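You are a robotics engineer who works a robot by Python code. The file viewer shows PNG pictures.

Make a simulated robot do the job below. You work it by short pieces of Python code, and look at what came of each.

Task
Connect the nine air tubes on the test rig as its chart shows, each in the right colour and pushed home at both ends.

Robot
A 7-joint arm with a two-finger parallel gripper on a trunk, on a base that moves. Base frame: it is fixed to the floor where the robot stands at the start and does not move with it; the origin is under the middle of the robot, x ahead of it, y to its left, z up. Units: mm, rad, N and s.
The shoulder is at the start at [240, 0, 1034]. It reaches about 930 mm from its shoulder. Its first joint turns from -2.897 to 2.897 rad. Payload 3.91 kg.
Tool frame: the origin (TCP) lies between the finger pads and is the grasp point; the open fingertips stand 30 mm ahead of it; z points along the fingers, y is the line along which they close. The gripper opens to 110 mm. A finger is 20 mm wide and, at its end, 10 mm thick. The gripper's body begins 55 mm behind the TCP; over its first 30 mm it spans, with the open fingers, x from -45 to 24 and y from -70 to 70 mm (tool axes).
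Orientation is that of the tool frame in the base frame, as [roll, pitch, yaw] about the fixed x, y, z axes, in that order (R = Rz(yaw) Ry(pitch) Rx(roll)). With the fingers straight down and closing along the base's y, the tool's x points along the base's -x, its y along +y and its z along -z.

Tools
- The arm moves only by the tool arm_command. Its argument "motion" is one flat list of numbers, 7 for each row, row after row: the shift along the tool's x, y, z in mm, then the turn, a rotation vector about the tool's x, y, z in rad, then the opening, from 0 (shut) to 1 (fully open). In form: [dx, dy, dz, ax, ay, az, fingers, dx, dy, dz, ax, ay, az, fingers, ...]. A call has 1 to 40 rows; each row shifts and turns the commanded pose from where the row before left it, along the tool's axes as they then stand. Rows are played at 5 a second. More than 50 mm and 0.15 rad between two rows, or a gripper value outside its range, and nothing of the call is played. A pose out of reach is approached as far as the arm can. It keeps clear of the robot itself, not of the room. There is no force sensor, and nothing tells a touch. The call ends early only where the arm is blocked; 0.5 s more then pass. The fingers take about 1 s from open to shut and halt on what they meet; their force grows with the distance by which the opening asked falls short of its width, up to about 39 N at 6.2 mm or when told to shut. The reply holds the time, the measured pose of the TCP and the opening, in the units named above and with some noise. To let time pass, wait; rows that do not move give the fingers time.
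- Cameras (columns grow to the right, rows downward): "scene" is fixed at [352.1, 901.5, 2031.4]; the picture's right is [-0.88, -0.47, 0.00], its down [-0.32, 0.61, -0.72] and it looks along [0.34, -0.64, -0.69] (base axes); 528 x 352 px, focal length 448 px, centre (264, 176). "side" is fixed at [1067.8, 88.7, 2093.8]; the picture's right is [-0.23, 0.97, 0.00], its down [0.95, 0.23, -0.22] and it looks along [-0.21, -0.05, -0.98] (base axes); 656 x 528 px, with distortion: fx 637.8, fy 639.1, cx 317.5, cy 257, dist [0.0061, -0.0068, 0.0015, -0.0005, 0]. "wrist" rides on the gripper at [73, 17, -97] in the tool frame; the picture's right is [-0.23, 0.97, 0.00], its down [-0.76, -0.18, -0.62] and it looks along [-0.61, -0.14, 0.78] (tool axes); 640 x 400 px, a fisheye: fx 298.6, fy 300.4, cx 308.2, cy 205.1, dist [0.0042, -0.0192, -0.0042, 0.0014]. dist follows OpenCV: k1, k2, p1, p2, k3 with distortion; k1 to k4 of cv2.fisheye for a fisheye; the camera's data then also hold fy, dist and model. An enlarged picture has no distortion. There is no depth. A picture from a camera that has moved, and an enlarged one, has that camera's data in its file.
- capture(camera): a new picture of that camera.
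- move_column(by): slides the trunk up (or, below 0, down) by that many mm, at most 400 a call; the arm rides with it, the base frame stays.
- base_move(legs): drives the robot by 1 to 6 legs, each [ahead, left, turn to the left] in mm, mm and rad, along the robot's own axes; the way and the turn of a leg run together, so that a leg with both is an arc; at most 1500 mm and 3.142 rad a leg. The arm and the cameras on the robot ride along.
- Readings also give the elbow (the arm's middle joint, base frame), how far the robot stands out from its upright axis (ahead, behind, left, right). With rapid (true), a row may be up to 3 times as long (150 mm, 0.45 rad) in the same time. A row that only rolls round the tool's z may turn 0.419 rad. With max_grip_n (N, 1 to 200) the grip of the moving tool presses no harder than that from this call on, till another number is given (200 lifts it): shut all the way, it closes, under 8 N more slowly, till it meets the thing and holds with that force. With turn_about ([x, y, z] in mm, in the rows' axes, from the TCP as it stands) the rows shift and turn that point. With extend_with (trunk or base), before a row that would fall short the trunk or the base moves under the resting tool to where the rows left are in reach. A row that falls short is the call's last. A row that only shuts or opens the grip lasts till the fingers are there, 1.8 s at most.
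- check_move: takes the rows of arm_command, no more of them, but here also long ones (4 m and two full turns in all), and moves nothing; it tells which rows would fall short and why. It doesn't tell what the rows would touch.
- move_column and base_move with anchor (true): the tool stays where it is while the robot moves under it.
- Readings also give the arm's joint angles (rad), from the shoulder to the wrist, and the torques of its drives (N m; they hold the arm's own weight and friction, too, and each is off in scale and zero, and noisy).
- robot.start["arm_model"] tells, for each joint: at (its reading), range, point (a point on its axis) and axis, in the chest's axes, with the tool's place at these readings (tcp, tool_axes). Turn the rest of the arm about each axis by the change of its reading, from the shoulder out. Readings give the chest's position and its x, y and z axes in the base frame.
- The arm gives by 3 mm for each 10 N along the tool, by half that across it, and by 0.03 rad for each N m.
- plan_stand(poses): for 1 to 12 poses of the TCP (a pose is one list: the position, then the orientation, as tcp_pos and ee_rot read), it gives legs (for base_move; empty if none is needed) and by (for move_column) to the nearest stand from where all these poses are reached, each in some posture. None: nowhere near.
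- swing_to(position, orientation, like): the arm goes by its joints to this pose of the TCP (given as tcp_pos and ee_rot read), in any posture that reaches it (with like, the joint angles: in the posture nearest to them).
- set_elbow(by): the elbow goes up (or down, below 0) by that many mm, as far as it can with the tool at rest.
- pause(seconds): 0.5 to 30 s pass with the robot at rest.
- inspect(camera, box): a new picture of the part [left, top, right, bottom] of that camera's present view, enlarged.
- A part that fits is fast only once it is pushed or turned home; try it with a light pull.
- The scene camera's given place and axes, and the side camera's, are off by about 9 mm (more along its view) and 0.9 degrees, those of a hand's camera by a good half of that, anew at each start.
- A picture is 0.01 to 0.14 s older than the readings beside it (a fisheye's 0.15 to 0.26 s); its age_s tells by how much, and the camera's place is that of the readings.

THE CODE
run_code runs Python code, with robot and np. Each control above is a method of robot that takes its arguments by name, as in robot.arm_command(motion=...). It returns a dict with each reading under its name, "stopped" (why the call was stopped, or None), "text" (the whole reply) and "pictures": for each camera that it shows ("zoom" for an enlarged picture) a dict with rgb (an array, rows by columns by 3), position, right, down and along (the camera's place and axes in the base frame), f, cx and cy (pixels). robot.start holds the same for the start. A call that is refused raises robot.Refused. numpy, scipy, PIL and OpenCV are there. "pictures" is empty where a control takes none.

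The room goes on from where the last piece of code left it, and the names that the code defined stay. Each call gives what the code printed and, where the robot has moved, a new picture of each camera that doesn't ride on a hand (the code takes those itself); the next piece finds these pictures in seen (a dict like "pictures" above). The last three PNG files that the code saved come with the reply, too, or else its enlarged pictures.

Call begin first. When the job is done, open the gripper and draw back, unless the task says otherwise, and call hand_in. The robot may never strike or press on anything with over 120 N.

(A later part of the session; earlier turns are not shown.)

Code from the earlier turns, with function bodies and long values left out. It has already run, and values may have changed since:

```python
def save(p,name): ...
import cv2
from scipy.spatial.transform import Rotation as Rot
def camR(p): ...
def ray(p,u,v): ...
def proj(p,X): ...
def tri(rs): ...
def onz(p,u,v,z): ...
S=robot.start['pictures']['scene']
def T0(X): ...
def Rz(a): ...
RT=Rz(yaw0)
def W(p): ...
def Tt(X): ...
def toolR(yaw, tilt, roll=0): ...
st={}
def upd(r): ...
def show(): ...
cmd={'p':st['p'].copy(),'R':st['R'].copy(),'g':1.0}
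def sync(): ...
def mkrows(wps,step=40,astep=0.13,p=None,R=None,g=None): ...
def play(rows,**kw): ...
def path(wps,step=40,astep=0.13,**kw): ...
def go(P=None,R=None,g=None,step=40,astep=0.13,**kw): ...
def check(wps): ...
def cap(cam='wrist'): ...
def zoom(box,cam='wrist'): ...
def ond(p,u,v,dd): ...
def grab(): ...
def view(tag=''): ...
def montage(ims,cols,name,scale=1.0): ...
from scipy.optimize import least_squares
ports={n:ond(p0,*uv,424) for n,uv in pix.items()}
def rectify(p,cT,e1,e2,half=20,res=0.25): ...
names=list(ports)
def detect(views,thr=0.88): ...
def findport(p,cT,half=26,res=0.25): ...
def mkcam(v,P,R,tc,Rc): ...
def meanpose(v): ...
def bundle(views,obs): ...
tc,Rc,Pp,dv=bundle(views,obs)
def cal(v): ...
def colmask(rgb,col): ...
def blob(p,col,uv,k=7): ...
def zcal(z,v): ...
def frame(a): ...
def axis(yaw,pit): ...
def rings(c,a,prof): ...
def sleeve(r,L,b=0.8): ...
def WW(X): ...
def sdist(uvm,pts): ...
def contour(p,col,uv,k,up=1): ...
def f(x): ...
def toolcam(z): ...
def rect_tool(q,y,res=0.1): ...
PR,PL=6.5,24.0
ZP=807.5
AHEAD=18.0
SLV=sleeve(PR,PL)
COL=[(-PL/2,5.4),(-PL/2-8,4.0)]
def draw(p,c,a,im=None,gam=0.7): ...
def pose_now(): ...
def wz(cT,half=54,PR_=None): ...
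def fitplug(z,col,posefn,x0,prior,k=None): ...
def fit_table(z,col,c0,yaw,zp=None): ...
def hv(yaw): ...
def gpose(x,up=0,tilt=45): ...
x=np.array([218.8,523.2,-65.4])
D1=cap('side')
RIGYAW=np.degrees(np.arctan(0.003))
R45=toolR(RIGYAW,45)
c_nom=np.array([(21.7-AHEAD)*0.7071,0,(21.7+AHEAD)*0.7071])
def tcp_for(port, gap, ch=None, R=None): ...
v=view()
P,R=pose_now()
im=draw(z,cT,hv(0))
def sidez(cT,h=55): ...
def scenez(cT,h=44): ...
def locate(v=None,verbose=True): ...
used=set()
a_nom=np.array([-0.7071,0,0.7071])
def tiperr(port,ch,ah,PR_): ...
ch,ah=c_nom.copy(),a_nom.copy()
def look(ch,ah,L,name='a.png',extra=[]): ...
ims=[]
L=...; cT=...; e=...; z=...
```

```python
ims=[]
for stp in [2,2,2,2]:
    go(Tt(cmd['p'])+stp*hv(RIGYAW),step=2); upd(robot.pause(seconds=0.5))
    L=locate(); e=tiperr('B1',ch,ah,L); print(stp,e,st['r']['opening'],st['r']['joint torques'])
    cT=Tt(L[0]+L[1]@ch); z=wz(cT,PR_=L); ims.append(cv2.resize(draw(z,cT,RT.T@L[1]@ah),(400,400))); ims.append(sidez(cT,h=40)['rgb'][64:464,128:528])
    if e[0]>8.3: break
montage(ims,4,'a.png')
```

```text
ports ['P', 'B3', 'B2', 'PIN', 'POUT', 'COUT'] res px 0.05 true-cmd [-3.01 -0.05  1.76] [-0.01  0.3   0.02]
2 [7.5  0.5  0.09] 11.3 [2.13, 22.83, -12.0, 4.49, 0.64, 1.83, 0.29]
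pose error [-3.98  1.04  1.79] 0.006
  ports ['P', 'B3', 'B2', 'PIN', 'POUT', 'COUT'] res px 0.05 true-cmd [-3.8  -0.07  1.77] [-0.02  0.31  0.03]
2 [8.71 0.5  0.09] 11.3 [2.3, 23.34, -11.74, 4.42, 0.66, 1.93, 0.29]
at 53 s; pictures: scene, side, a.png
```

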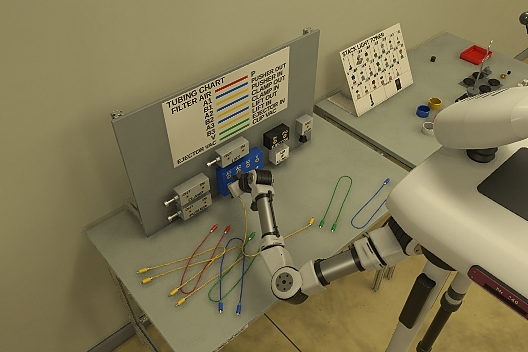

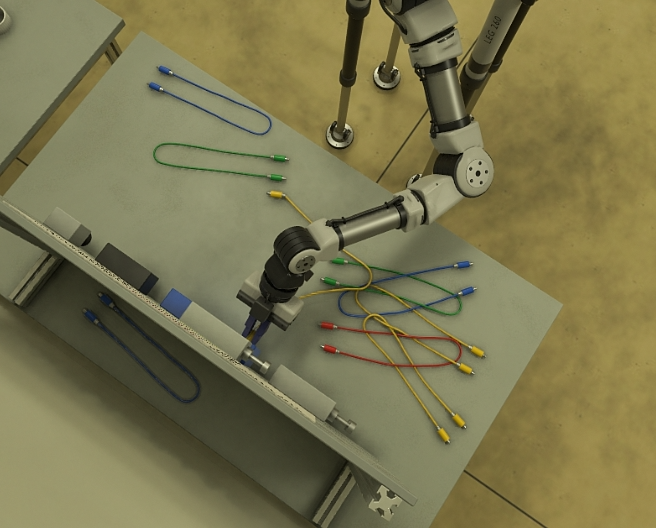

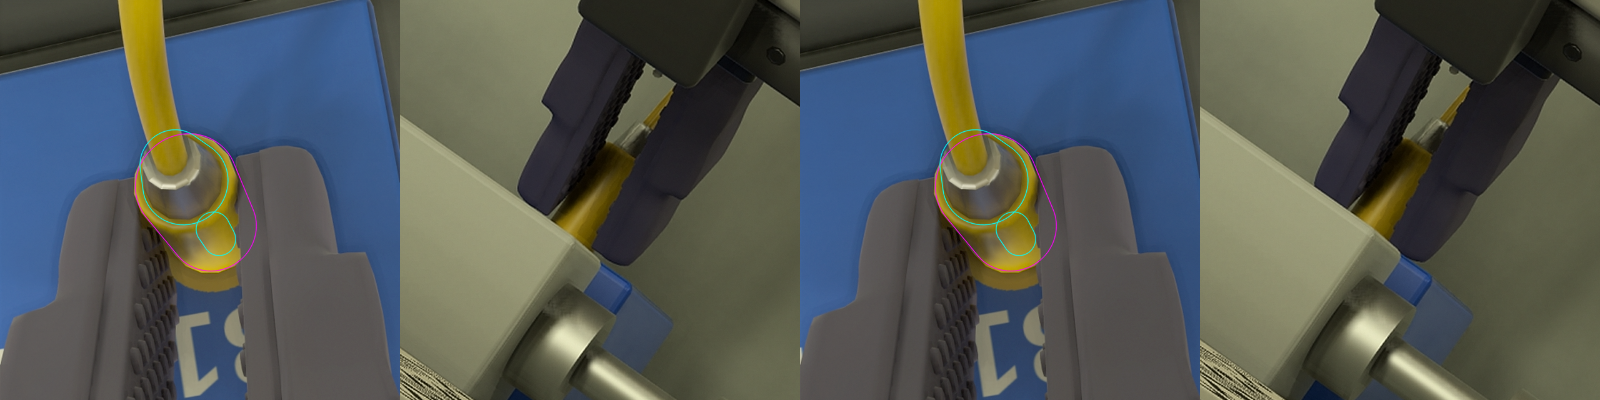

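```python
for stp in [2,2,-8,-3,-2,4]:
    go(Tt(cmd['p'])+stp*hv(RIGYAW),step=2); upd(robot.pause(seconds=0.5))
    L=locate(); e=tiperr('B1',ch,ah,L); print(stp,e,st['r']['opening'],st['r']['joint torques'])
look(ch,ah,L)
```

```text
pose error [-5.86  0.98  1.99] 0.01
  ports ['P', 'B3', 'B2', 'PIN', 'POUT', 'COUT'] res px 0.04 true-cmd [-5.67 -0.14  1.95] [0.03 0.62 0.12]
2 [8.72 0.5  0.06] 11.3 [3.61, 25.07, -14.13, 4.24, 1.09, 2.74, 0.31]
pose error [-7.76  1.01  2.09] 0.013
  ports ['P', 'B3', 'B2', 'PIN', 'POUT', 'COUT'] res px 0.06 true-cmd [-7.55 -0.08  2.08] [-0.01  0.87  0.03]
2 [8.74 0.5  0.03] 11.3 [3.39, 26.71, -15.78, 3.12, 1.67, 3.24, 0.3]
  ports ['P', 'B3', 'B2', 'PIN', 'POUT', 'COUT'] res px 0.05 true-cmd [ 0.08 -0.08  1.57] [ 0.01 -0.02  0.04]
-8 [8.71 0.49 0.11] 11.3 [-0.34, 20.94, -9.24, 5.08, 0.11, 0.6, 0.32]
  ports ['P', 'B3', 'B2', 'PIN', 'POUT', 'COUT'] res px 0.04 true-cmd [ 2.77 -0.05  1.31] [ 0.03 -0.43  0.02]
-3 [8.56 0.51 0.12] 11.3 [-0.88, 20.13, -8.39, 5.45, -0.48, -0.29, 0.31]
  ports ['P', 'B3', 'B2', 'PIN', 'POUT', 'COUT'] res px 0.05 true-cmd [ 3.39 -0.07  1.25] [ 0.05 -0.46  0.05]
-2 [7.19 0.51 0.08] 11.3 [-1.07, 19.78, -7.92, 6.03, -0.6, -0.4, 0.3]
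  ports ['P', 'B3', 'B2', 'PIN', 'POUT', 'COUT'] res px 0.05 true-cmd [-0.44 -0.08  1.55] [-0.01  0.    0.06]
4 [7.19 0.49 0.07] 11.3 [-0.04, 22.79, -10.76, 4.83, 0.08, 0.67, 0.31]
at 60 s; pictures: scene, side, a.png
```

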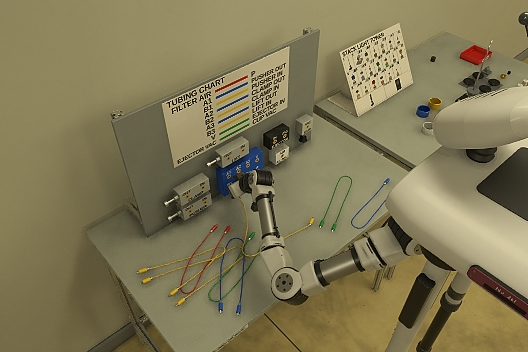

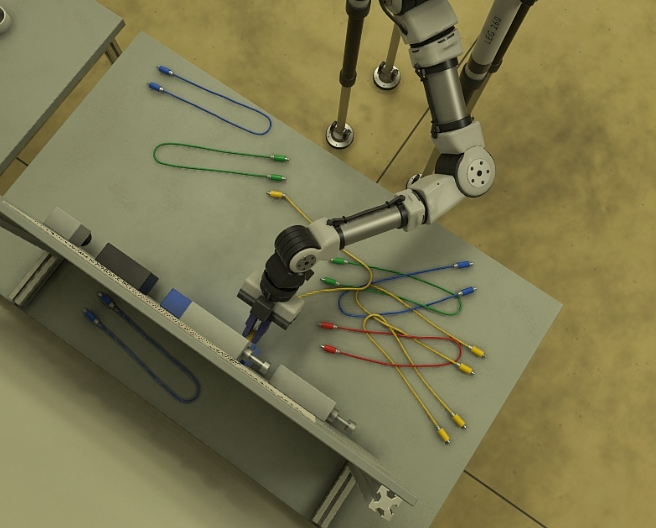

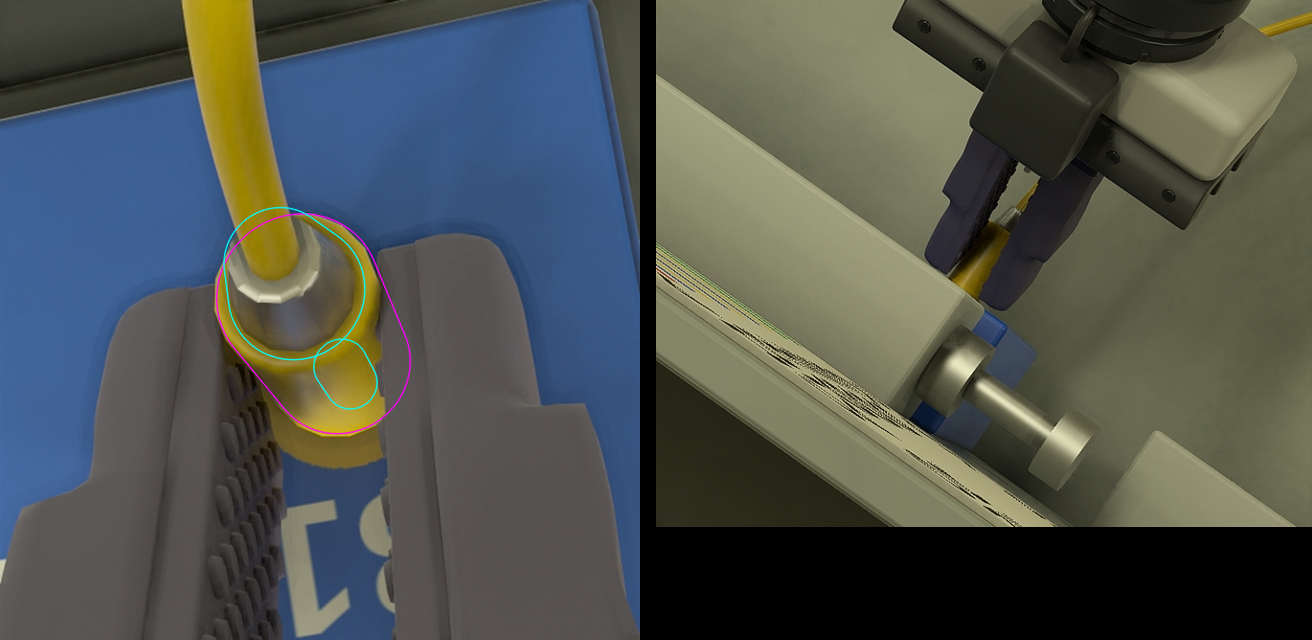

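```python
for stp in [7,-6]:
    go(Tt(cmd['p'])+stp*hv(RIGYAW),step=2); upd(robot.pause(seconds=0.5))
    L=locate(); e=tiperr('B1',ch,ah,L); print(stp,e,st['r']['opening'],st['r']['joint torques'])
go(g=28/110); go(Tt(cmd['p'])+[-15,0,25],step=10); used.add('B1')
go([330,690,925],toolR(-15,40),36/110); upd(robot.pause(seconds=0.5))
L=locate(); cT=ports['B1']-12*hv(RIGYAW); z=wz(cT,PR_=L); im=draw(z,cT,hv(RIGYAW))
montage([im,scenez(cT)['rgb']],2,'a.png'); show()
```

```text
pose error [-5.36 -1.4   2.59] 0.014
  ports ['P', 'B3', 'B2', 'PIN', 'POUT', 'COUT'] res px 0.04 true-cmd [-5.64 -0.2   1.95] [0.06 0.67 0.16]
7 [8.73 0.49 0.03] 11.3 [3.0, 24.52, -13.35, 4.21, 0.99, 2.53, 0.32]
  ports ['P', 'B3', 'B2', 'PIN', 'POUT', 'COUT'] res px 0.03 true-cmd [-0.01 -0.13  1.48] [ 0.07 -0.14  0.09]
-6 [8.67 0.49 0.1 ] 11.3 [0.03, 20.29, -9.15, 5.11, -0.16, 0.38, 0.31]
  ports ['P', 'B3', 'B2', 'V', 'A3', 'PIN', 'POUT', 'CIN', 'COUT'] res px 0.06 true-cmd [-0.52  0.13  1.52] [-0.15  0.09 -0.28]
t 66.9 tcpT [328.91 689.33 926.1 ] z [0.616, -0.17, -0.769] y [0.262, 0.965, -0.004] open 35.7
   q [-1.349, 1.138, 1.381, 1.859, -1.096, -1.169, -0.152] elbowT [-129.27  833.05  992.1 ] baseT [-477.52  518.68] -0.1 trunk [-654.0, 29.0]
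at 67 s; pictures: scene, side, a.png
```

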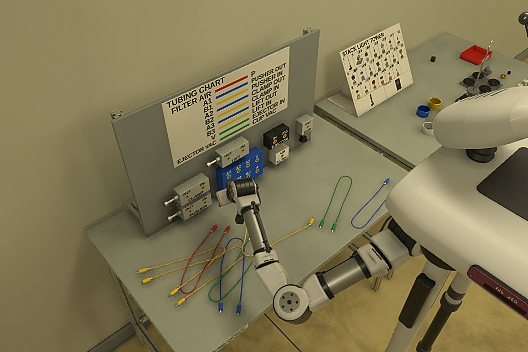

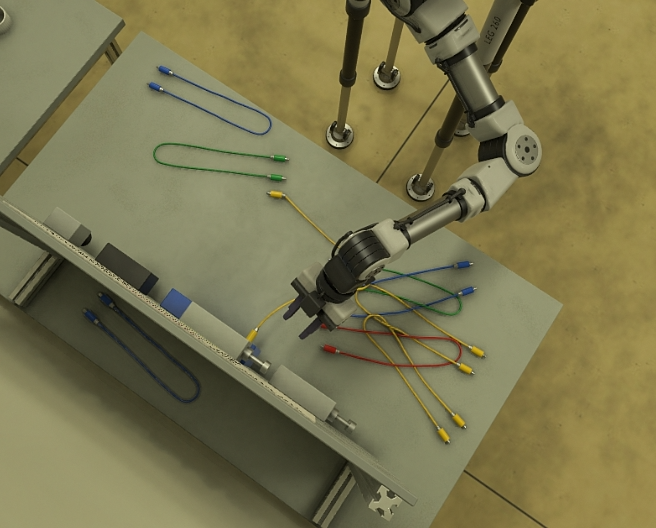

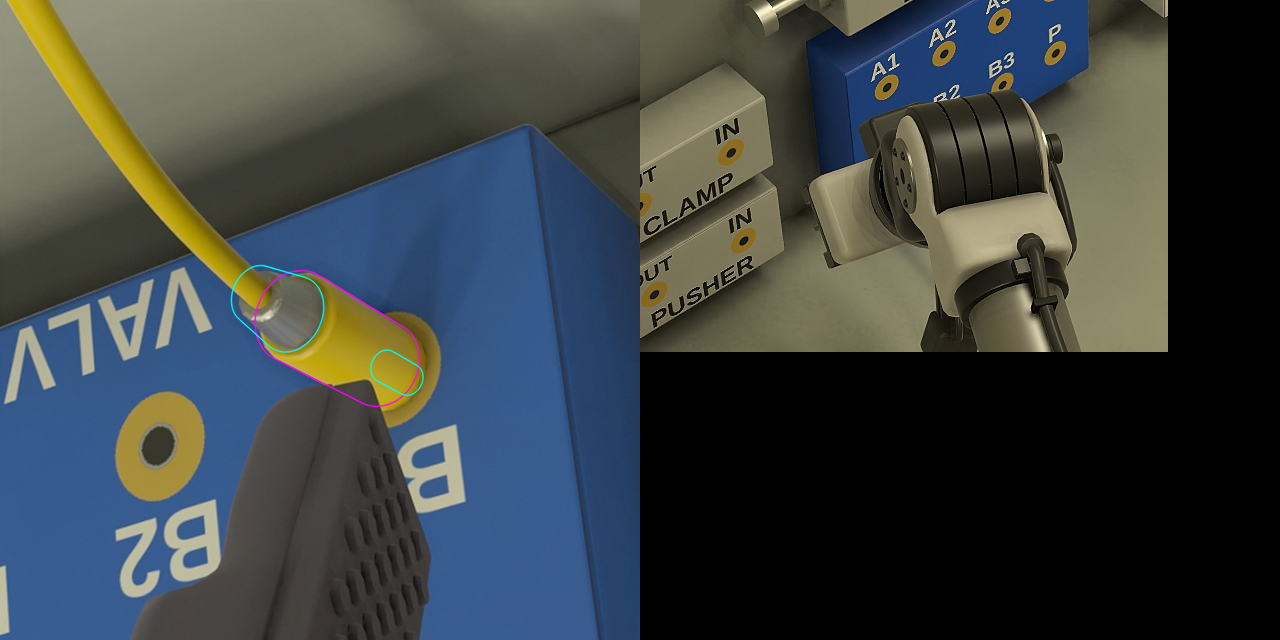

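```python
AHEAD=19.3; ZG=828.4
c_nom=np.array([(22.0-AHEAD)*0.7071,-0.45,(22.0+AHEAD)*0.7071])
SOFF=np.array([-0.3,11.3,0])
def scal(z):
    q=dict(z); q['position']=np.array(z['position'])+RT@SOFF; return q
DC=scal(D1)
def sidez(cT,h=55):
    u,v=proj(DC,W(cT)); u=np.clip(u,h,656-h); v=np.clip(v,0.8*h,528-0.8*h); return scal(zoom([u-h,v-0.8*h,u+h,v+0.8*h],'side'))
def sidefit(col,uv,uvtip,zp=ZP):
    c=Tt(onz(DC,*uv,zp)); t=Tt(onz(DC,*uvtip,zp)); yaw=np.degrees(np.arctan2(*(t-c)[1::-1]))
    z=sidez(c); x,q,im=fit_table(z,col,c[:2],yaw,zp); print('side fit',x,round(q,2)); return x,im
def hover(col,x,up=60,g=34,zp=ZP):
    go(gpose(x,up),toolR(x[2],45),g/110); upd(robot.pause(seconds=0.5))
    z=wz([x[0],x[1],zp]); x1,q,im=fit_table(z,col,x[:2],x[2],zp); print('wrist fit',x1,round(q,2),'diff',x1-x); return x1,im
def grasp(x,lift=45):
    path([(gpose(x,25),toolR(x[2],45)),(gpose(x,8),None,None,12),(gpose(x,0),None,None,4)]); 
    go(g=0.0); upd(robot.pause(seconds=0.5)); print('opening',st['r']['opening'],'z',st['p'][2])
    if lift: go(gpose(x,lift),step=12); upd(robot.pause(seconds=0.5))
FB=np.array([[a,b,c] for a in(-10.3,10.3) for b in(4.6,17) for c in(-30,29.5)])
def inhand(col,c0=None):
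    c0=c_nom if c0 is None else c0
    P,R=pose_now(); z=wz(Tt(P+R@c0),PR_=(P,R))
    def tp(x):
        ang=np.radians(45+x[2]); return np.array([x[0],c0[1]+x[3],x[1]]),np.array([-np.cos(ang),0,np.sin(ang)])
    def fn(x):
        c,a=tp(x); return Tt(P+R@c),RT.T@R@a
    x0=np.array([c0[0],c0[2],0,0.]); c,a=fn(x0); pxmm=z['f']/np.linalg.norm(W(c)-z['position'])
    m=colmask(z['rgb'],col).astype(np.uint8); m=cv2.morphologyEx(m,cv2.MORPH_OPEN,np.ones((3,3),np.uint8))
    pts=np.concatenate([k[:,0] for k in cv2.findContours(m,cv2.RETR_EXTERNAL,cv2.CHAIN_APPROX_NONE)[0]]).astype(float)
    pts=pts[sdist(proj(z,P+FB@R.T),pts)>0]; x=x0.copy(); prior=np.array([1.2,1.2,3,0.3])
    for fs,gate in((1.0,2.5),(0.4,1.0),(0.15,0.5)):
        c,a=fn(x); d=sdist(proj(z,WW(rings(c,a,SLV))),pts)/pxmm
        sel=(np.abs(d)<gate)&(sdist(proj(z,WW(rings(c,a,COL+[(-PL/2-16,2.8)]))),pts)>0.4*pxmm)
        if sel.sum()<20: print('in-hand: few points'); break
        pp=pts[sel][::2]
        def f(x):
            d=sdist(proj(z,WW(rings(*fn(x),SLV))),pp)/pxmm
            return np.r_[np.sign(d)*fs*np.sqrt(np.log1p((d/fs)**2))/0.4,(x-x0)/prior]
        x=least_squares(f,x,x_scale=prior).x
    im=draw(z,*fn(x))
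    for p_ in pts[sel][::3].astype(int): cv2.circle(im,tuple(int(k) for k in p_),1,(255,255,255),-1)
    c,a=tp(x); dt=(c+20*a)-(c_nom+20*a_nom)
    print('in hand',x,'n',int(sel.sum()),'tip shift fwd/left/up',np.array([dt@a_nom,dt[1],dt@np.array([-.7071,0,-.7071])]))
    return c,a,im
def insert(port,ch,ah,release=True,pre=True):
    pit=np.degrees(np.arctan2(ah[2],-ah[0]))-45   # plug pitched down by this much at tilt 45
    R=toolR(RIGYAW,45+np.clip(pit,-6,4)); f=hv(RIGYAW)
    tip=ch+20*ah
    if pre: go(ports[port]-22*f-RT.T@R@tip-[0,0,1.4],R,step=15); upd(robot.pause(seconds=0.5))
    L=locate(); e=tiperr(port,ch,ah,L); print('at 22',e)
    go(Tt(cmd['p'])-e-3*f,step=6); upd(robot.pause(seconds=0.5))
    L=locate(verbose=False); e=tiperr(port,ch,ah,L); print('at 3',e)
    if np.abs(e[1:]).max()>0.3:
        go(Tt(cmd['p'])-e*[0,1,1]); 
    cT=Tt(L[0]+L[1]@ch); im0=draw(wz(cT,PR_=L),cT,RT.T@L[1]@ah)
    go(Tt(cmd['p'])+(-e[0]+5)*f,step=2); upd(robot.pause(seconds=0.5))
    L=locate(verbose=False); e=tiperr(port,ch,ah,L); print('entered',e,'give',(cmd['p']-L[0])@RT)
    if e[0]<1.8: print('NOT ENTERED'); montage([im0,sidez(cT)['rgb']],2,'a.png'); return False
    go(Tt(cmd['p'])+9*f,step=2); upd(robot.pause(seconds=0.5))
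    L=locate(verbose=False); e=tiperr(port,ch,ah,L); gv=(cmd['p']-L[0])@RT; print('pushed',e,'give',gv)
    for k in range(3):
        e0=e[0]; go(Tt(cmd['p'])+1.5*f,step=2); upd(robot.pause(seconds=0.5))
        L=locate(verbose=False); e=tiperr(port,ch,ah,L); gv=(cmd['p']-L[0])@RT; print('pushed',e,'give',gv)
        if e[0]-e0<0.15 and gv[0]>6: break
    cT=Tt(L[0]+L[1]@ch); im1=draw(wz(cT,PR_=L),cT,RT.T@L[1]@ah)
    montage([im1,sidez(cT)['rgb']],2,'a.png',0.8)
    go(Tt(cmd['p'])-(gv[0]-0.5)*f,step=3)
    if e[0]<7.3: print('SHALLOW'); return False
    if release:
        go(g=27/110); go(Tt(cmd['p'])+[-14,0,22],step=10); used.add(port)
    return True
go(Tt(cmd['p'])+[-60,-200,60],toolR(-15,40))
D2=cap('side')
xa,ia=sidefit('r',(327,325),(318,324)); xb,ib=sidefit('r',(328,349),(319,347))
montage([ia,ib],2,'a.png')
print(check([(gpose(xa,60),toolR(xa[2],45)),(gpose(xa,0),None)]))
```

```text
side fit [303.66 727.29 -67.26] 0.55
side fit [339.24 758.21 -74.79] 0.52
every row is in reach
at 68 s; pictures: scene, side, a.png
```

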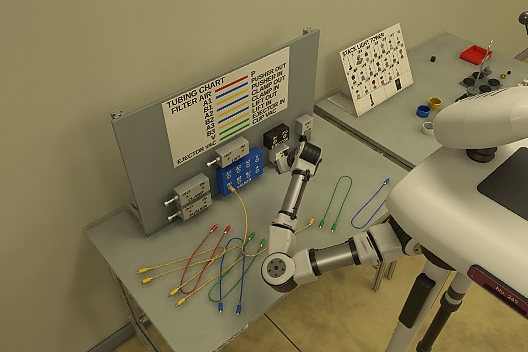

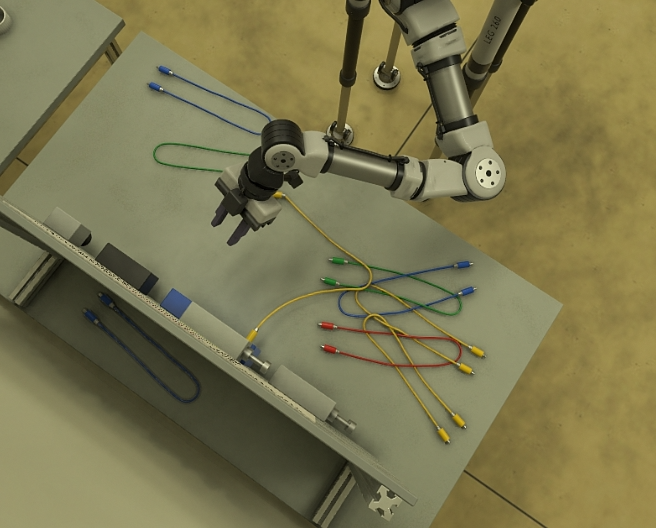

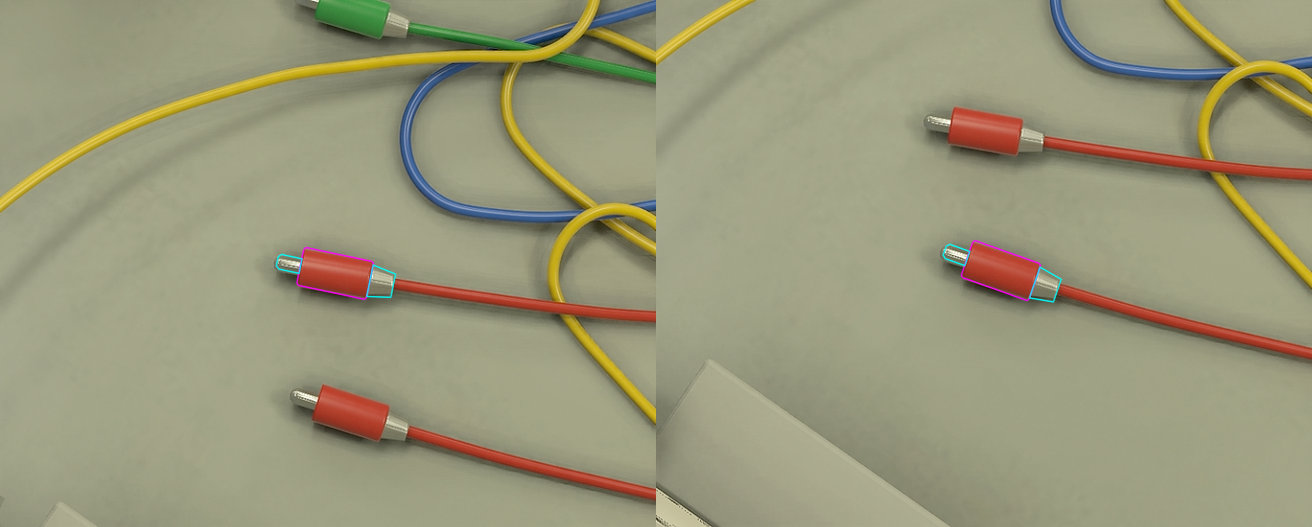

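```python
go(gpose(xa,120),toolR(xa[2],45))
x1,im=hover('r',xa)
grasp(x1); ch,ah,im2=inhand('r'); show()
montage([im,im2],2,'a.png')
```

```text
wrist fit [302.91 728.14 -65.35] 0.47 diff [-0.75  0.85  1.91]
opening 11.5 z 829.0
in hand [ 1.08 29.6   0.02  0.3 ] n 268 tip shift fwd/left/up [0.87 0.3  0.3 ]
t 76.9 tcpT [294.38 745.35 875.4 ] z [0.294, -0.646, -0.705] y [0.91, 0.414, 0.0] open 11.5
   q [-1.312, 1.087, 1.274, 1.367, -1.765, -1.435, 1.199] elbowT [-121.85  822.73  979.4 ] baseT [-477.56  518.77] -0.1 trunk [-654.0, 29.0]
at 77 s; pictures: scene, side, a.png
```

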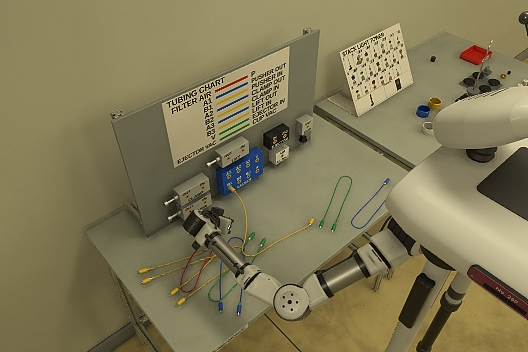

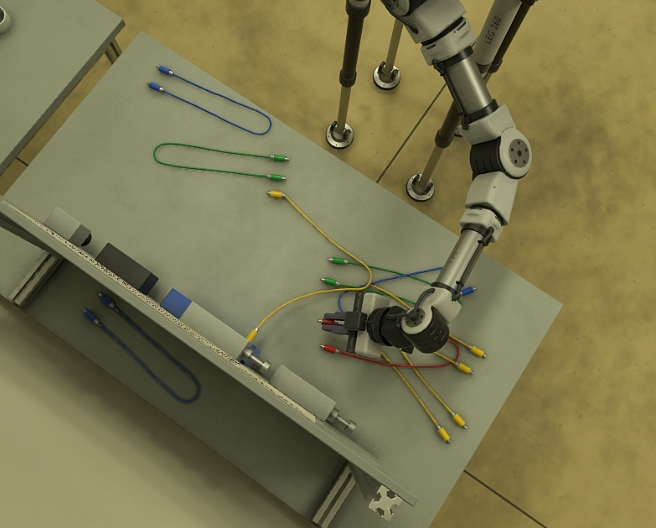

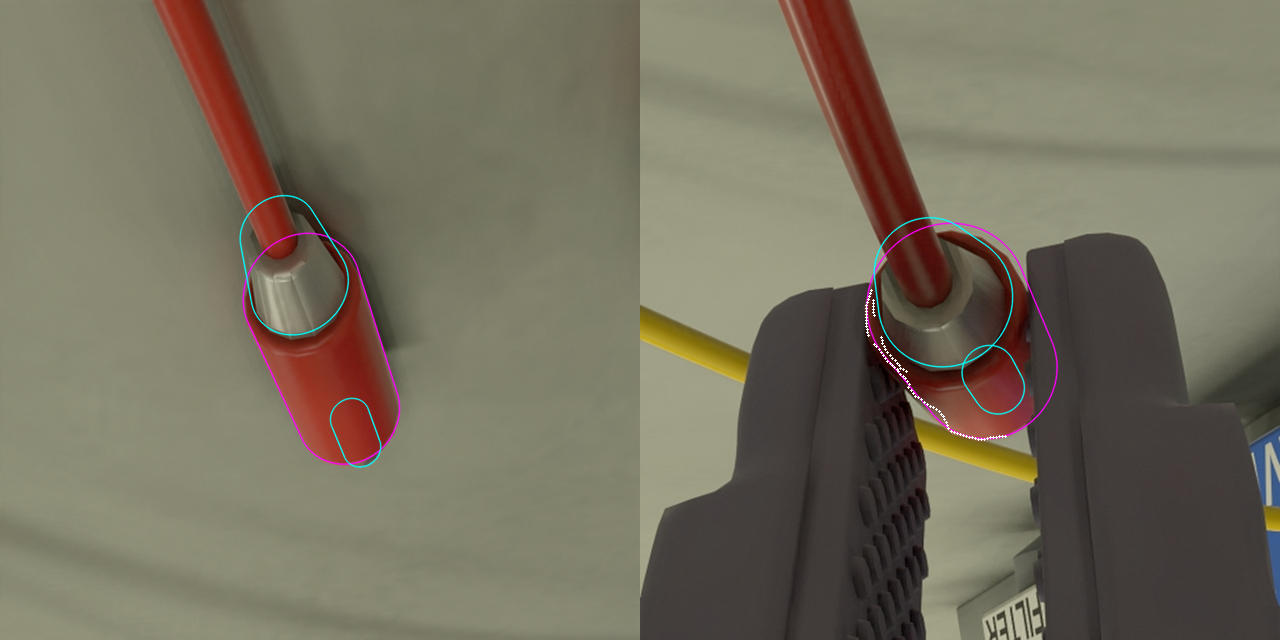

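```python
def colmask(rgb,col):
    h=cv2.cvtColor(rgb.astype(np.uint8),cv2.COLOR_RGB2HSV).astype(int); H,Sa,V=h[...,0],h[...,1],h[...,2]
    if col=='y': return (H>15)&(H<33)&(Sa>150)&(V>22)
    if col=='r': return (((H<12)|(H>165))&(Sa>130)&(V>14))|(((H<8)|(H>170))&(Sa>85)&(V>60))
    if col=='g': return (H>45)&(H<85)&(Sa>110)&(V>10)
    if col=='b': return (H>95)&(H<122)&(Sa>95)&(V>12)
def inhand(col,c0=None,pit0=0):
    c0=c_nom if c0 is None else c0
    P,R=pose_now(); z=wz(Tt(P+R@c0),PR_=(P,R))
    def tp(x):
        ang=np.radians(45+x[2]); return np.array([x[0],c0[1]+x[3],x[1]]),np.array([-np.cos(ang),np.radians(x[4]),np.sin(ang)])
    def fn(x):
        c,a=tp(x); return Tt(P+R@c),RT.T@R@a
    x0=np.array([c0[0],c0[2],pit0,0.,0.]); c,a=fn(x0); pxmm=z['f']/np.linalg.norm(W(c)-z['position'])
    m=colmask(cv2.GaussianBlur(z['rgb'].astype(np.uint8),(0,0),0.8),col).astype(np.uint8); m=cv2.morphologyEx(m,cv2.MORPH_OPEN,np.ones((3,3),np.uint8))
    pts=np.concatenate([k[:,0] for k in cv2.findContours(m,cv2.RETR_LIST,cv2.CHAIN_APPROX_NONE)[0]]).astype(float)
    pts=pts[sdist(proj(z,P+FB@R.T),pts)>0]; x=x0.copy(); prior=np.array([1.2,1.2,4,0.3,0.7])
    def dd(x,pp):
        c,a=fn(x); return sdist(proj(z,WW(rings(c,a,SLV))),pp)/pxmm, sdist(proj(z,WW(rings(c,a,COL))),pp)/pxmm
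    for fs,gate in((1.0,2.2),(0.5,1.2),(0.25,0.7),(0.15,0.45)):
        c,a=fn(x); d1,d2=dd(x,pts)
        tube=sdist(proj(z,WW(rings(c,a,[(-PL/2-8,2.9),(-PL/2-25,3.5)]))),pts)<0
        # which side of the edge is coloured tells the sleeve's outline from the collar's
        cc=proj(z,W(c-12*a)); nr=(pts-cc)/np.linalg.norm(pts-cc,axis=1)[:,None]
        ms=cv2.blur(m.astype(np.float32),(3,3)); g=lambda q:ms[np.clip(q[:,1].round().astype(int),0,m.shape[0]-1),np.clip(q[:,0].round().astype(int),0,m.shape[1]-1)]
        outer=g(pts-3*nr)>g(pts+3*nr)
        s1=outer&(np.abs(d1)<gate)&~tube; s2=~outer&(np.abs(d2)<gate)&~tube&(d1<-0.2)
        if s1.sum()<20: print('in-hand: few points'); break
        p1,p2=pts[s1][::2],pts[s2][::2]
        def f(x):
            d=np.r_[dd(x,p1)[0],dd(x,p2)[1] if len(p2) else []]
            return np.r_[np.sign(d)*fs*np.sqrt(np.log1p((d/fs)**2))/0.4,(x-x0)/prior]
        x=least_squares(f,x,x_scale=prior).x
    im=draw(z,*fn(x))
    for p_ in pts[s1][::4].astype(int): cv2.circle(im,tuple(int(k) for k in p_),1,(255,255,255),-1)
    for p_ in pts[s2][::4].astype(int): cv2.circle(im,tuple(int(k) for k in p_),1,(0,255,0),-1)
    c,a=tp(x); dt=(c+20*a)-(c_nom+20*a_nom)
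    print('in hand',x,'n',int(s1.sum()),int(s2.sum()),'tip shift fwd/left/up',np.array([dt@a_nom,dt[1],dt@np.array([-.7071,0,-.7071])]))
    return c,a,im
ch,ah,im2=inhand('r')
montage([im2,sidez(Tt(cmd['p']+cmd['R']@ch),40)['rgb']],2,'a.png')
```

```text
in hand [ 0.03 30.93  0.97 -0.2   1.02] n 279 173 tip shift fwd/left/up [ 2.55  0.16 -0.23]
at 77 s; pictures: a.png
```

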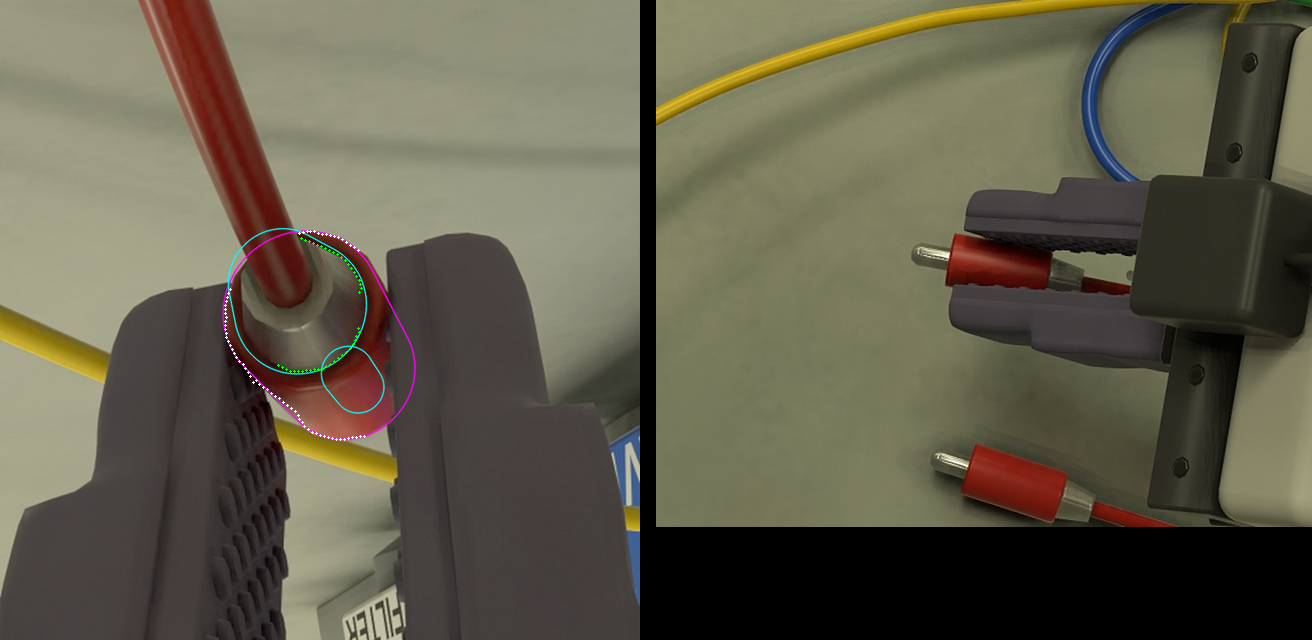

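```python
path([([300,640,915],toolR(-65,45),None,15),([310,480,915],toolR(-40,45),None,15),([325,370,895],R45,None,15)]); upd(robot.pause(seconds=1)); show()
ch2,ah2,im2=inhand('r')
montage([im2,zoom([280,220,520,460],'side')['rgb']],2,'a.png')
```

```text
t 83.9 tcpT [324.05 368.37 896.4 ] z [0.708, -0.001, -0.707] y [-0.0, 1.0, -0.001] open 11.6
   q [-0.654, 0.918, 1.395, 1.981, -0.298, -1.567, -1.016] elbowT [ 13.52 669.54 924.  ] baseT [-477.56  518.77] -0.1 trunk [-654.0, 29.0]
in hand [ 0.8  30.1   0.82 -0.2   1.1 ] n 251 115 tip shift fwd/left/up [ 1.41  0.18 -0.13]
at 84 s; pictures: scene, side, a.png
```

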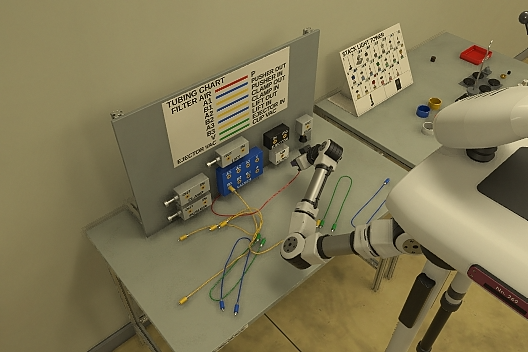

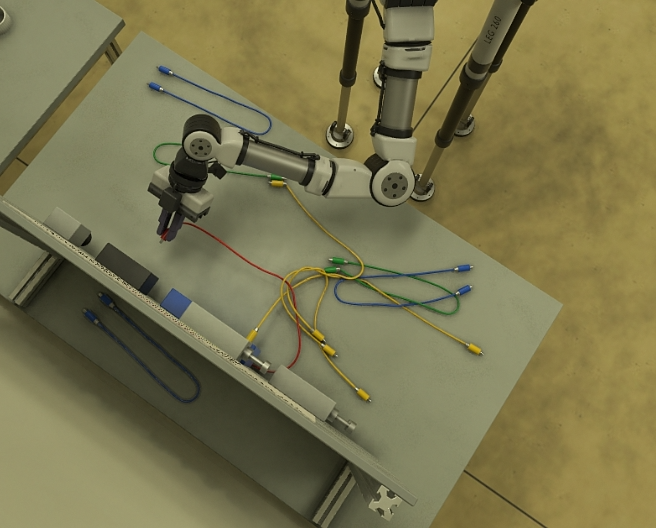

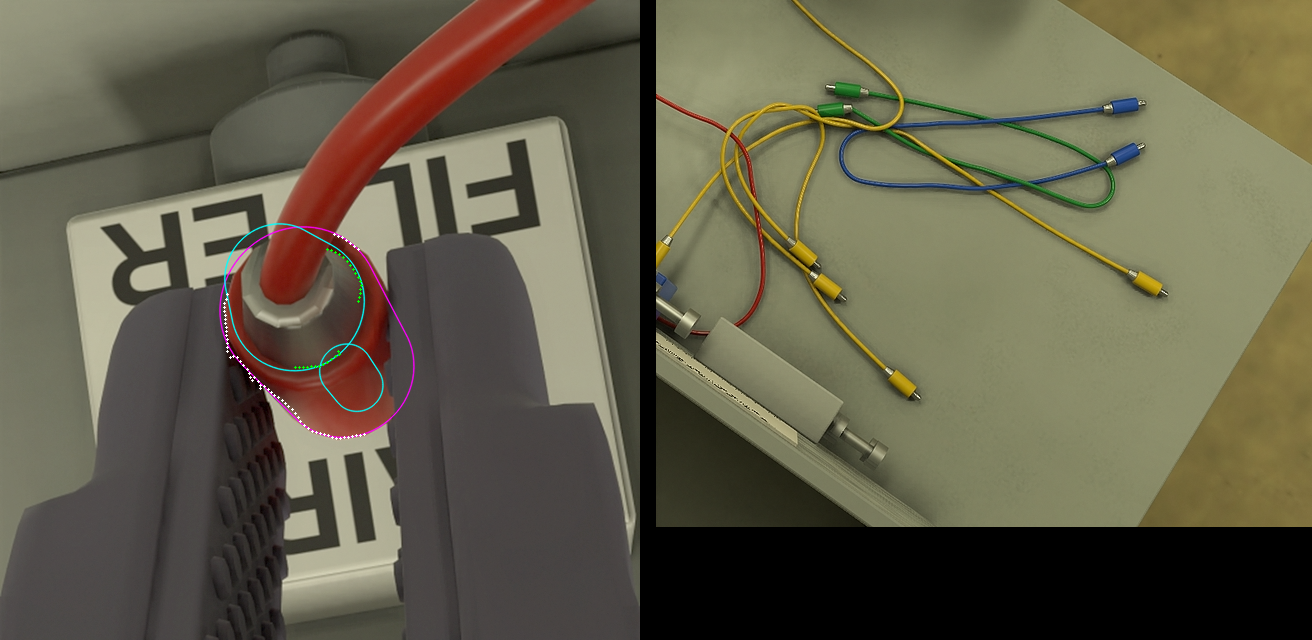

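```python
save(zoom([255,250,375,370],'side'),'a.png'); save(zoom([185,170,295,260],'scene'),'b.png')
```

```text
at 84 s; pictures: a.png, b.png
```

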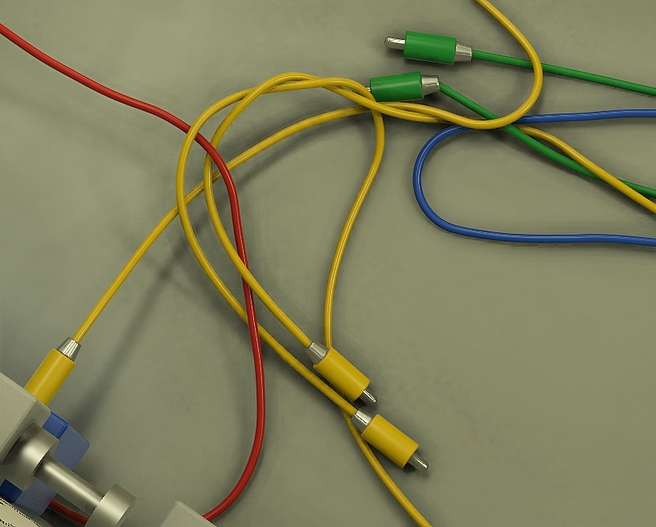

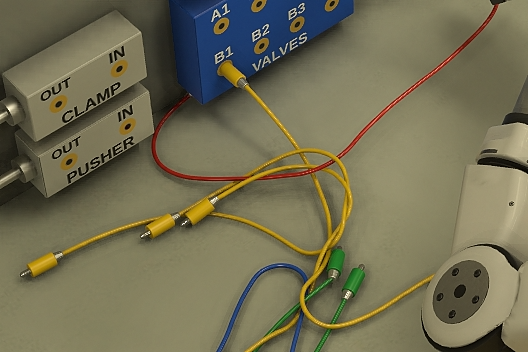

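```python
wps=[([290,450,1000],toolR(0,55),None,15),([260,560,1110],toolR(0,70),None,15),([250,590,1200],toolR(0,75),None,12)]
print(check(wps+[([250,590,1400],toolR(0,80))]))
path(wps); upd(robot.pause(seconds=1)); show()
save(zoom([220,220,420,420],'side'),'a.png'); save(zoom([140,100,350,290],'scene'),'b.png')
```

```text
every row is in reach
t 91.2 tcpT [ 248.72  588.95 1202.1 ] z [0.965, 0.004, -0.261] y [-0.004, 1.0, 0.002] open 11.5
   q [-1.18, 1.148, 0.937, 2.428, -0.642, -1.466, -0.768] elbowT [ -81.97  823.03 1007.8 ] baseT [-477.56  518.77] -0.1 trunk [-654.0, 29.0]
at 92 s; pictures: scene, side, a.png, b.png
```

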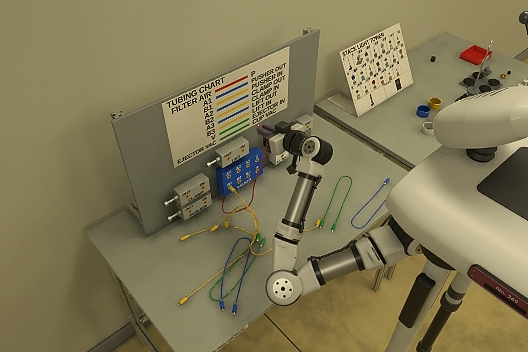

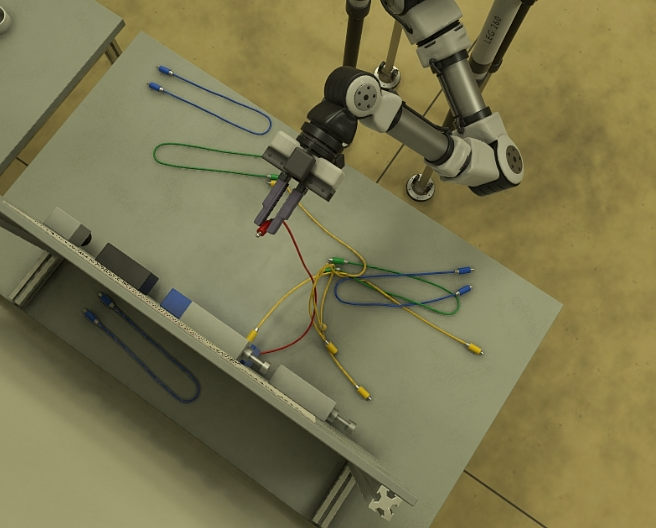

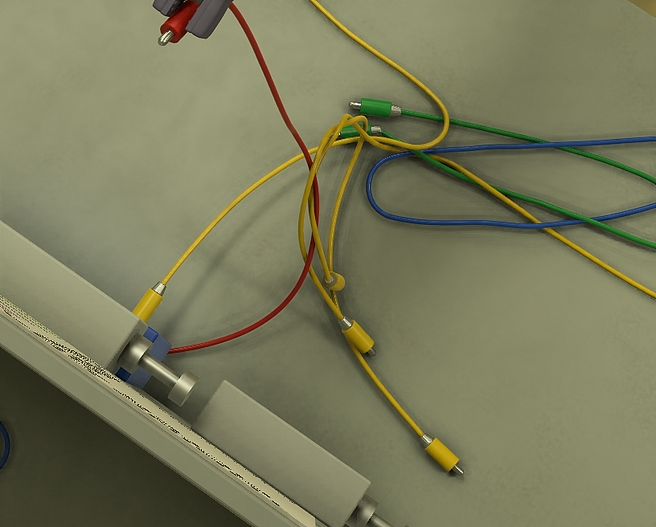

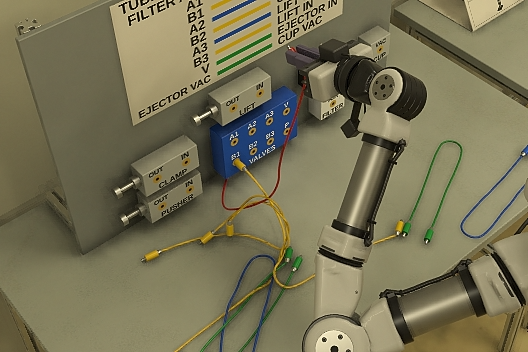

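```python
path([([215,680,1240],toolR(0,75),None,12),([205,720,1300],toolR(0,80),None,10)]); upd(robot.pause(seconds=1)); show()
save(zoom([220,220,420,420],'side'),'a.png'); save(zoom([140,100,350,290],'scene'),'b.png')
```

```text
t 96.6 tcpT [ 204.04  720.28 1302.2 ] z [0.984, -0.001, -0.179] y [0.001, 1.0, 0.003] open 11.5
   q [-1.384, 1.22, 0.634, 2.264, -1.044, -1.342, -0.494] elbowT [-152.36  856.71 1042.1 ] baseT [-477.56  518.77] -0.1 trunk [-654.0, 29.0]
at 97 s; pictures: scene, side, a.png, b.png
```

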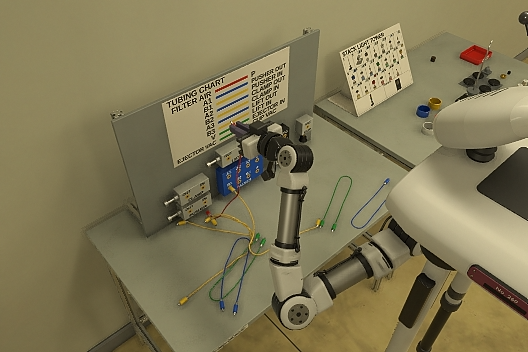

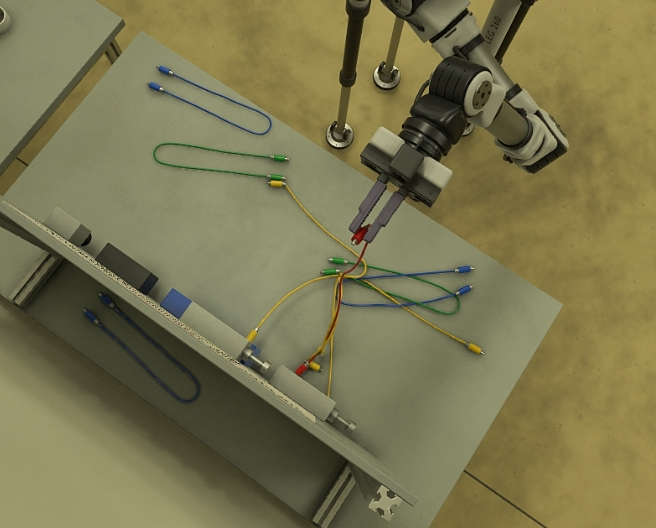

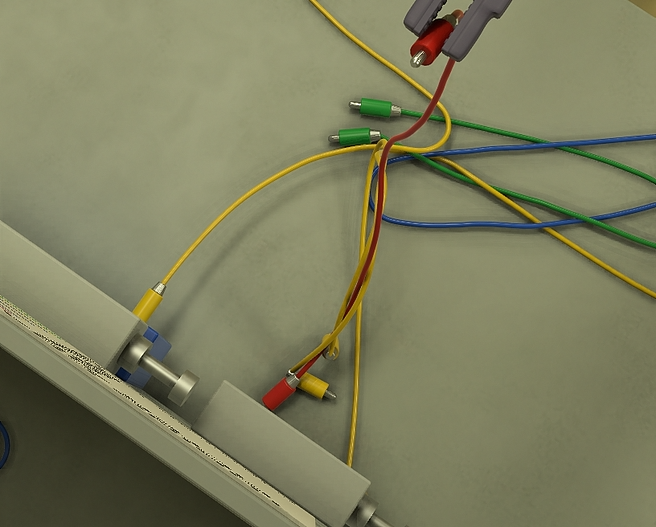

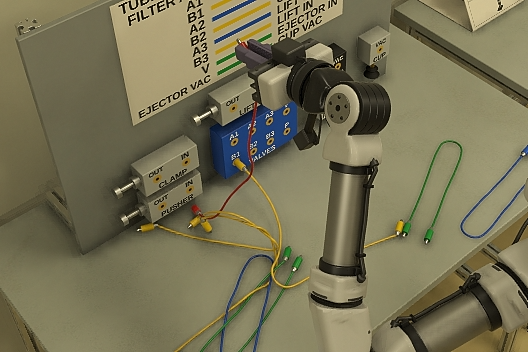

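```python
wps=[([190,720,1390],toolR(0,80),None,8)]
print(check(wps)); path(wps); upd(robot.pause(seconds=1)); show()
save(zoom([220,220,420,420],'side'),'a.png'); save(zoom([150,130,310,280],'scene'),'b.png')
```

```text
every row is in reach
t 100.6 tcpT [ 189.25  719.7  1392.6 ] z [0.984, -0.001, -0.178] y [0.001, 1.0, 0.003] open 11.5
   q [-1.335, 1.429, 0.499, 2.114, -1.169, -1.417, -0.517] elbowT [-139.78  865.22 1122.5 ] baseT [-477.56  518.77] -0.1 trunk [-658.0, 25.0]
at 101 s; pictures: scene, side, a.png, b.png
```

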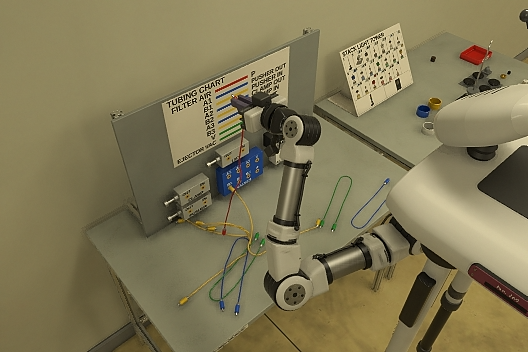

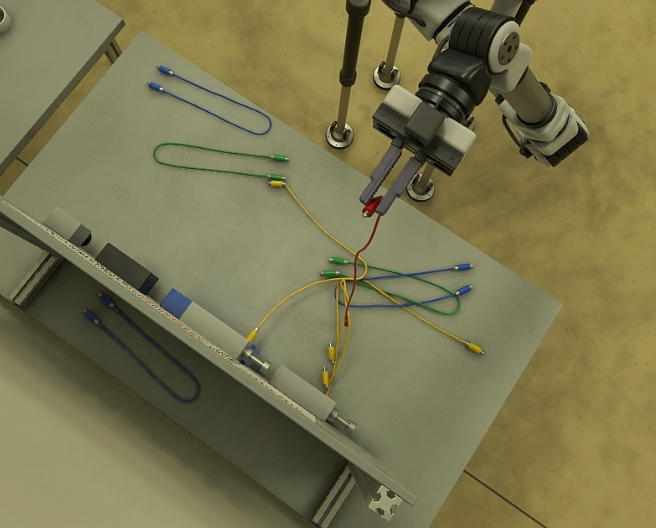

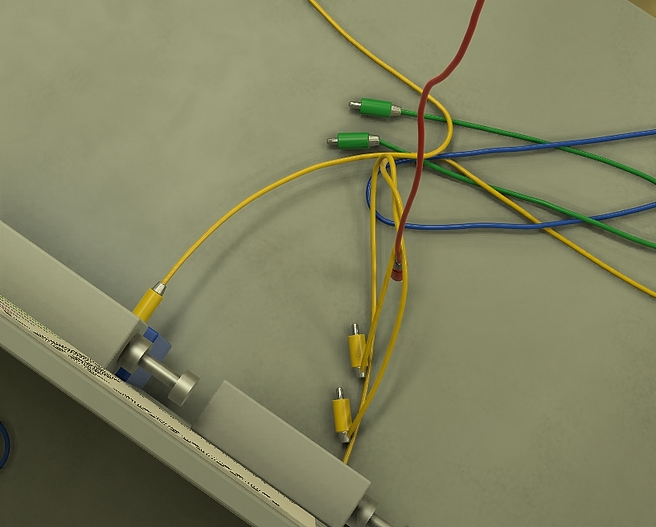

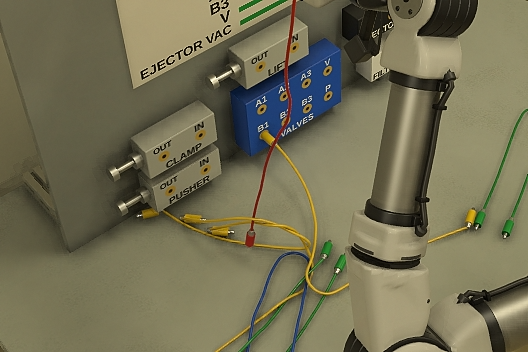

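```python
X,e=tri([ray(DC,347,322),ray(S,224,233.5)]); print(Tt(X),e); off=Tt(X)-Tt(cmd['p']); print(off)
wps=[([200,700,1440],None,None,15),([310,490,1440],None,None,15)]
print(check(wps)); path(wps); upd(robot.pause(seconds=2)); show()
```

```text
[280.05 757.88 846.96] [0.7, 0.7]
[  90.05   37.88 -543.04]
every row is in reach
t 107.2 tcpT [ 310.53  489.55 1441.2 ] z [0.985, -0.001, -0.172] y [0.001, 1.0, -0.003] open 11.5
   q [-0.848, 1.848, 0.796, 1.861, -0.878, -1.459, -0.932] elbowT [   4.79  760.31 1257.3 ] baseT [-477.56  518.77] -0.1 trunk [-650.0, 33.0]
at 107 s; pictures: scene, side
```

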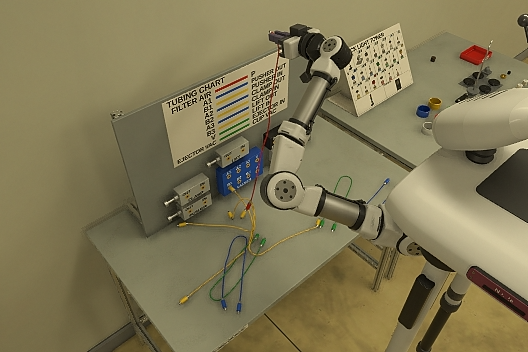

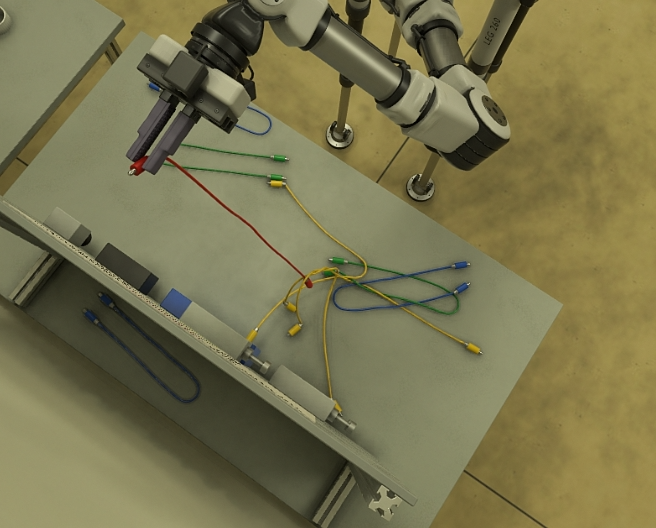

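```python
save(zoom([265,245,375,345],'side'),'a.png'); save(zoom([205,180,293,240],'scene'),'b.png')
X,e=tri([ray(DC,309,285),ray(S,249,205)]); print(Tt(X),e); print(st['r']['joint torques'])
```

```text
[270.76 659.51 924.46] [3.7, 3.7]
[-0.73, 21.99, -9.77, -2.71, 0.86, 0.76, 0.28]
at 107 s; pictures: a.png, b.png
```

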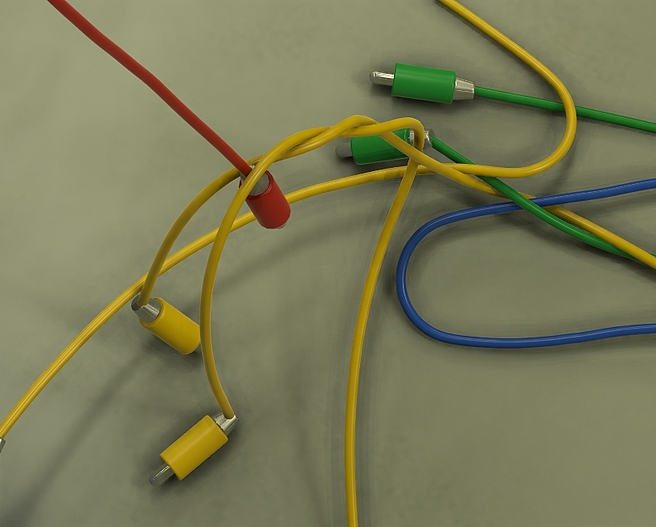

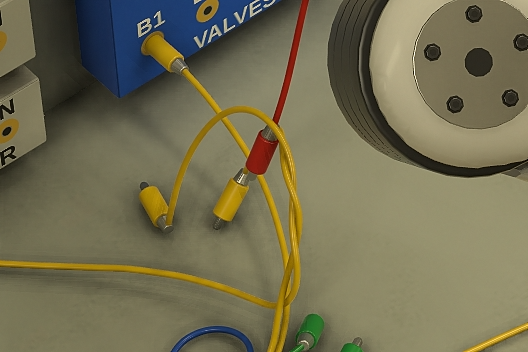

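```python
wps=[([310,330,1330],toolR(-20,75),None,20),([310,190,1140],toolR(-45,60),None,20),([310,120,950],toolR(-60,45),None,15)]
print(check(wps+[([310,0,900],toolR(-70,45))])); path(wps); upd(robot.pause(seconds=1)); show()
save(zoom([200,200,375,345],'side'),'a.png'); save(zoom([205,165,323,250],'scene'),'b.png')
```

```text
every row is in reach
t 115.9 tcpT [311.42 120.43 951.3 ] z [0.358, -0.609, -0.708] y [0.863, 0.505, 0.002] open 11.5
   q [-0.278, 1.382, 1.484, 1.613, -1.138, -0.916, -0.349] elbowT [ 113.26  582.67 1068.8 ] baseT [-477.56  518.77] -0.1 trunk [-650.0, 33.0]
at 116 s; pictures: scene, side, a.png, b.png
```

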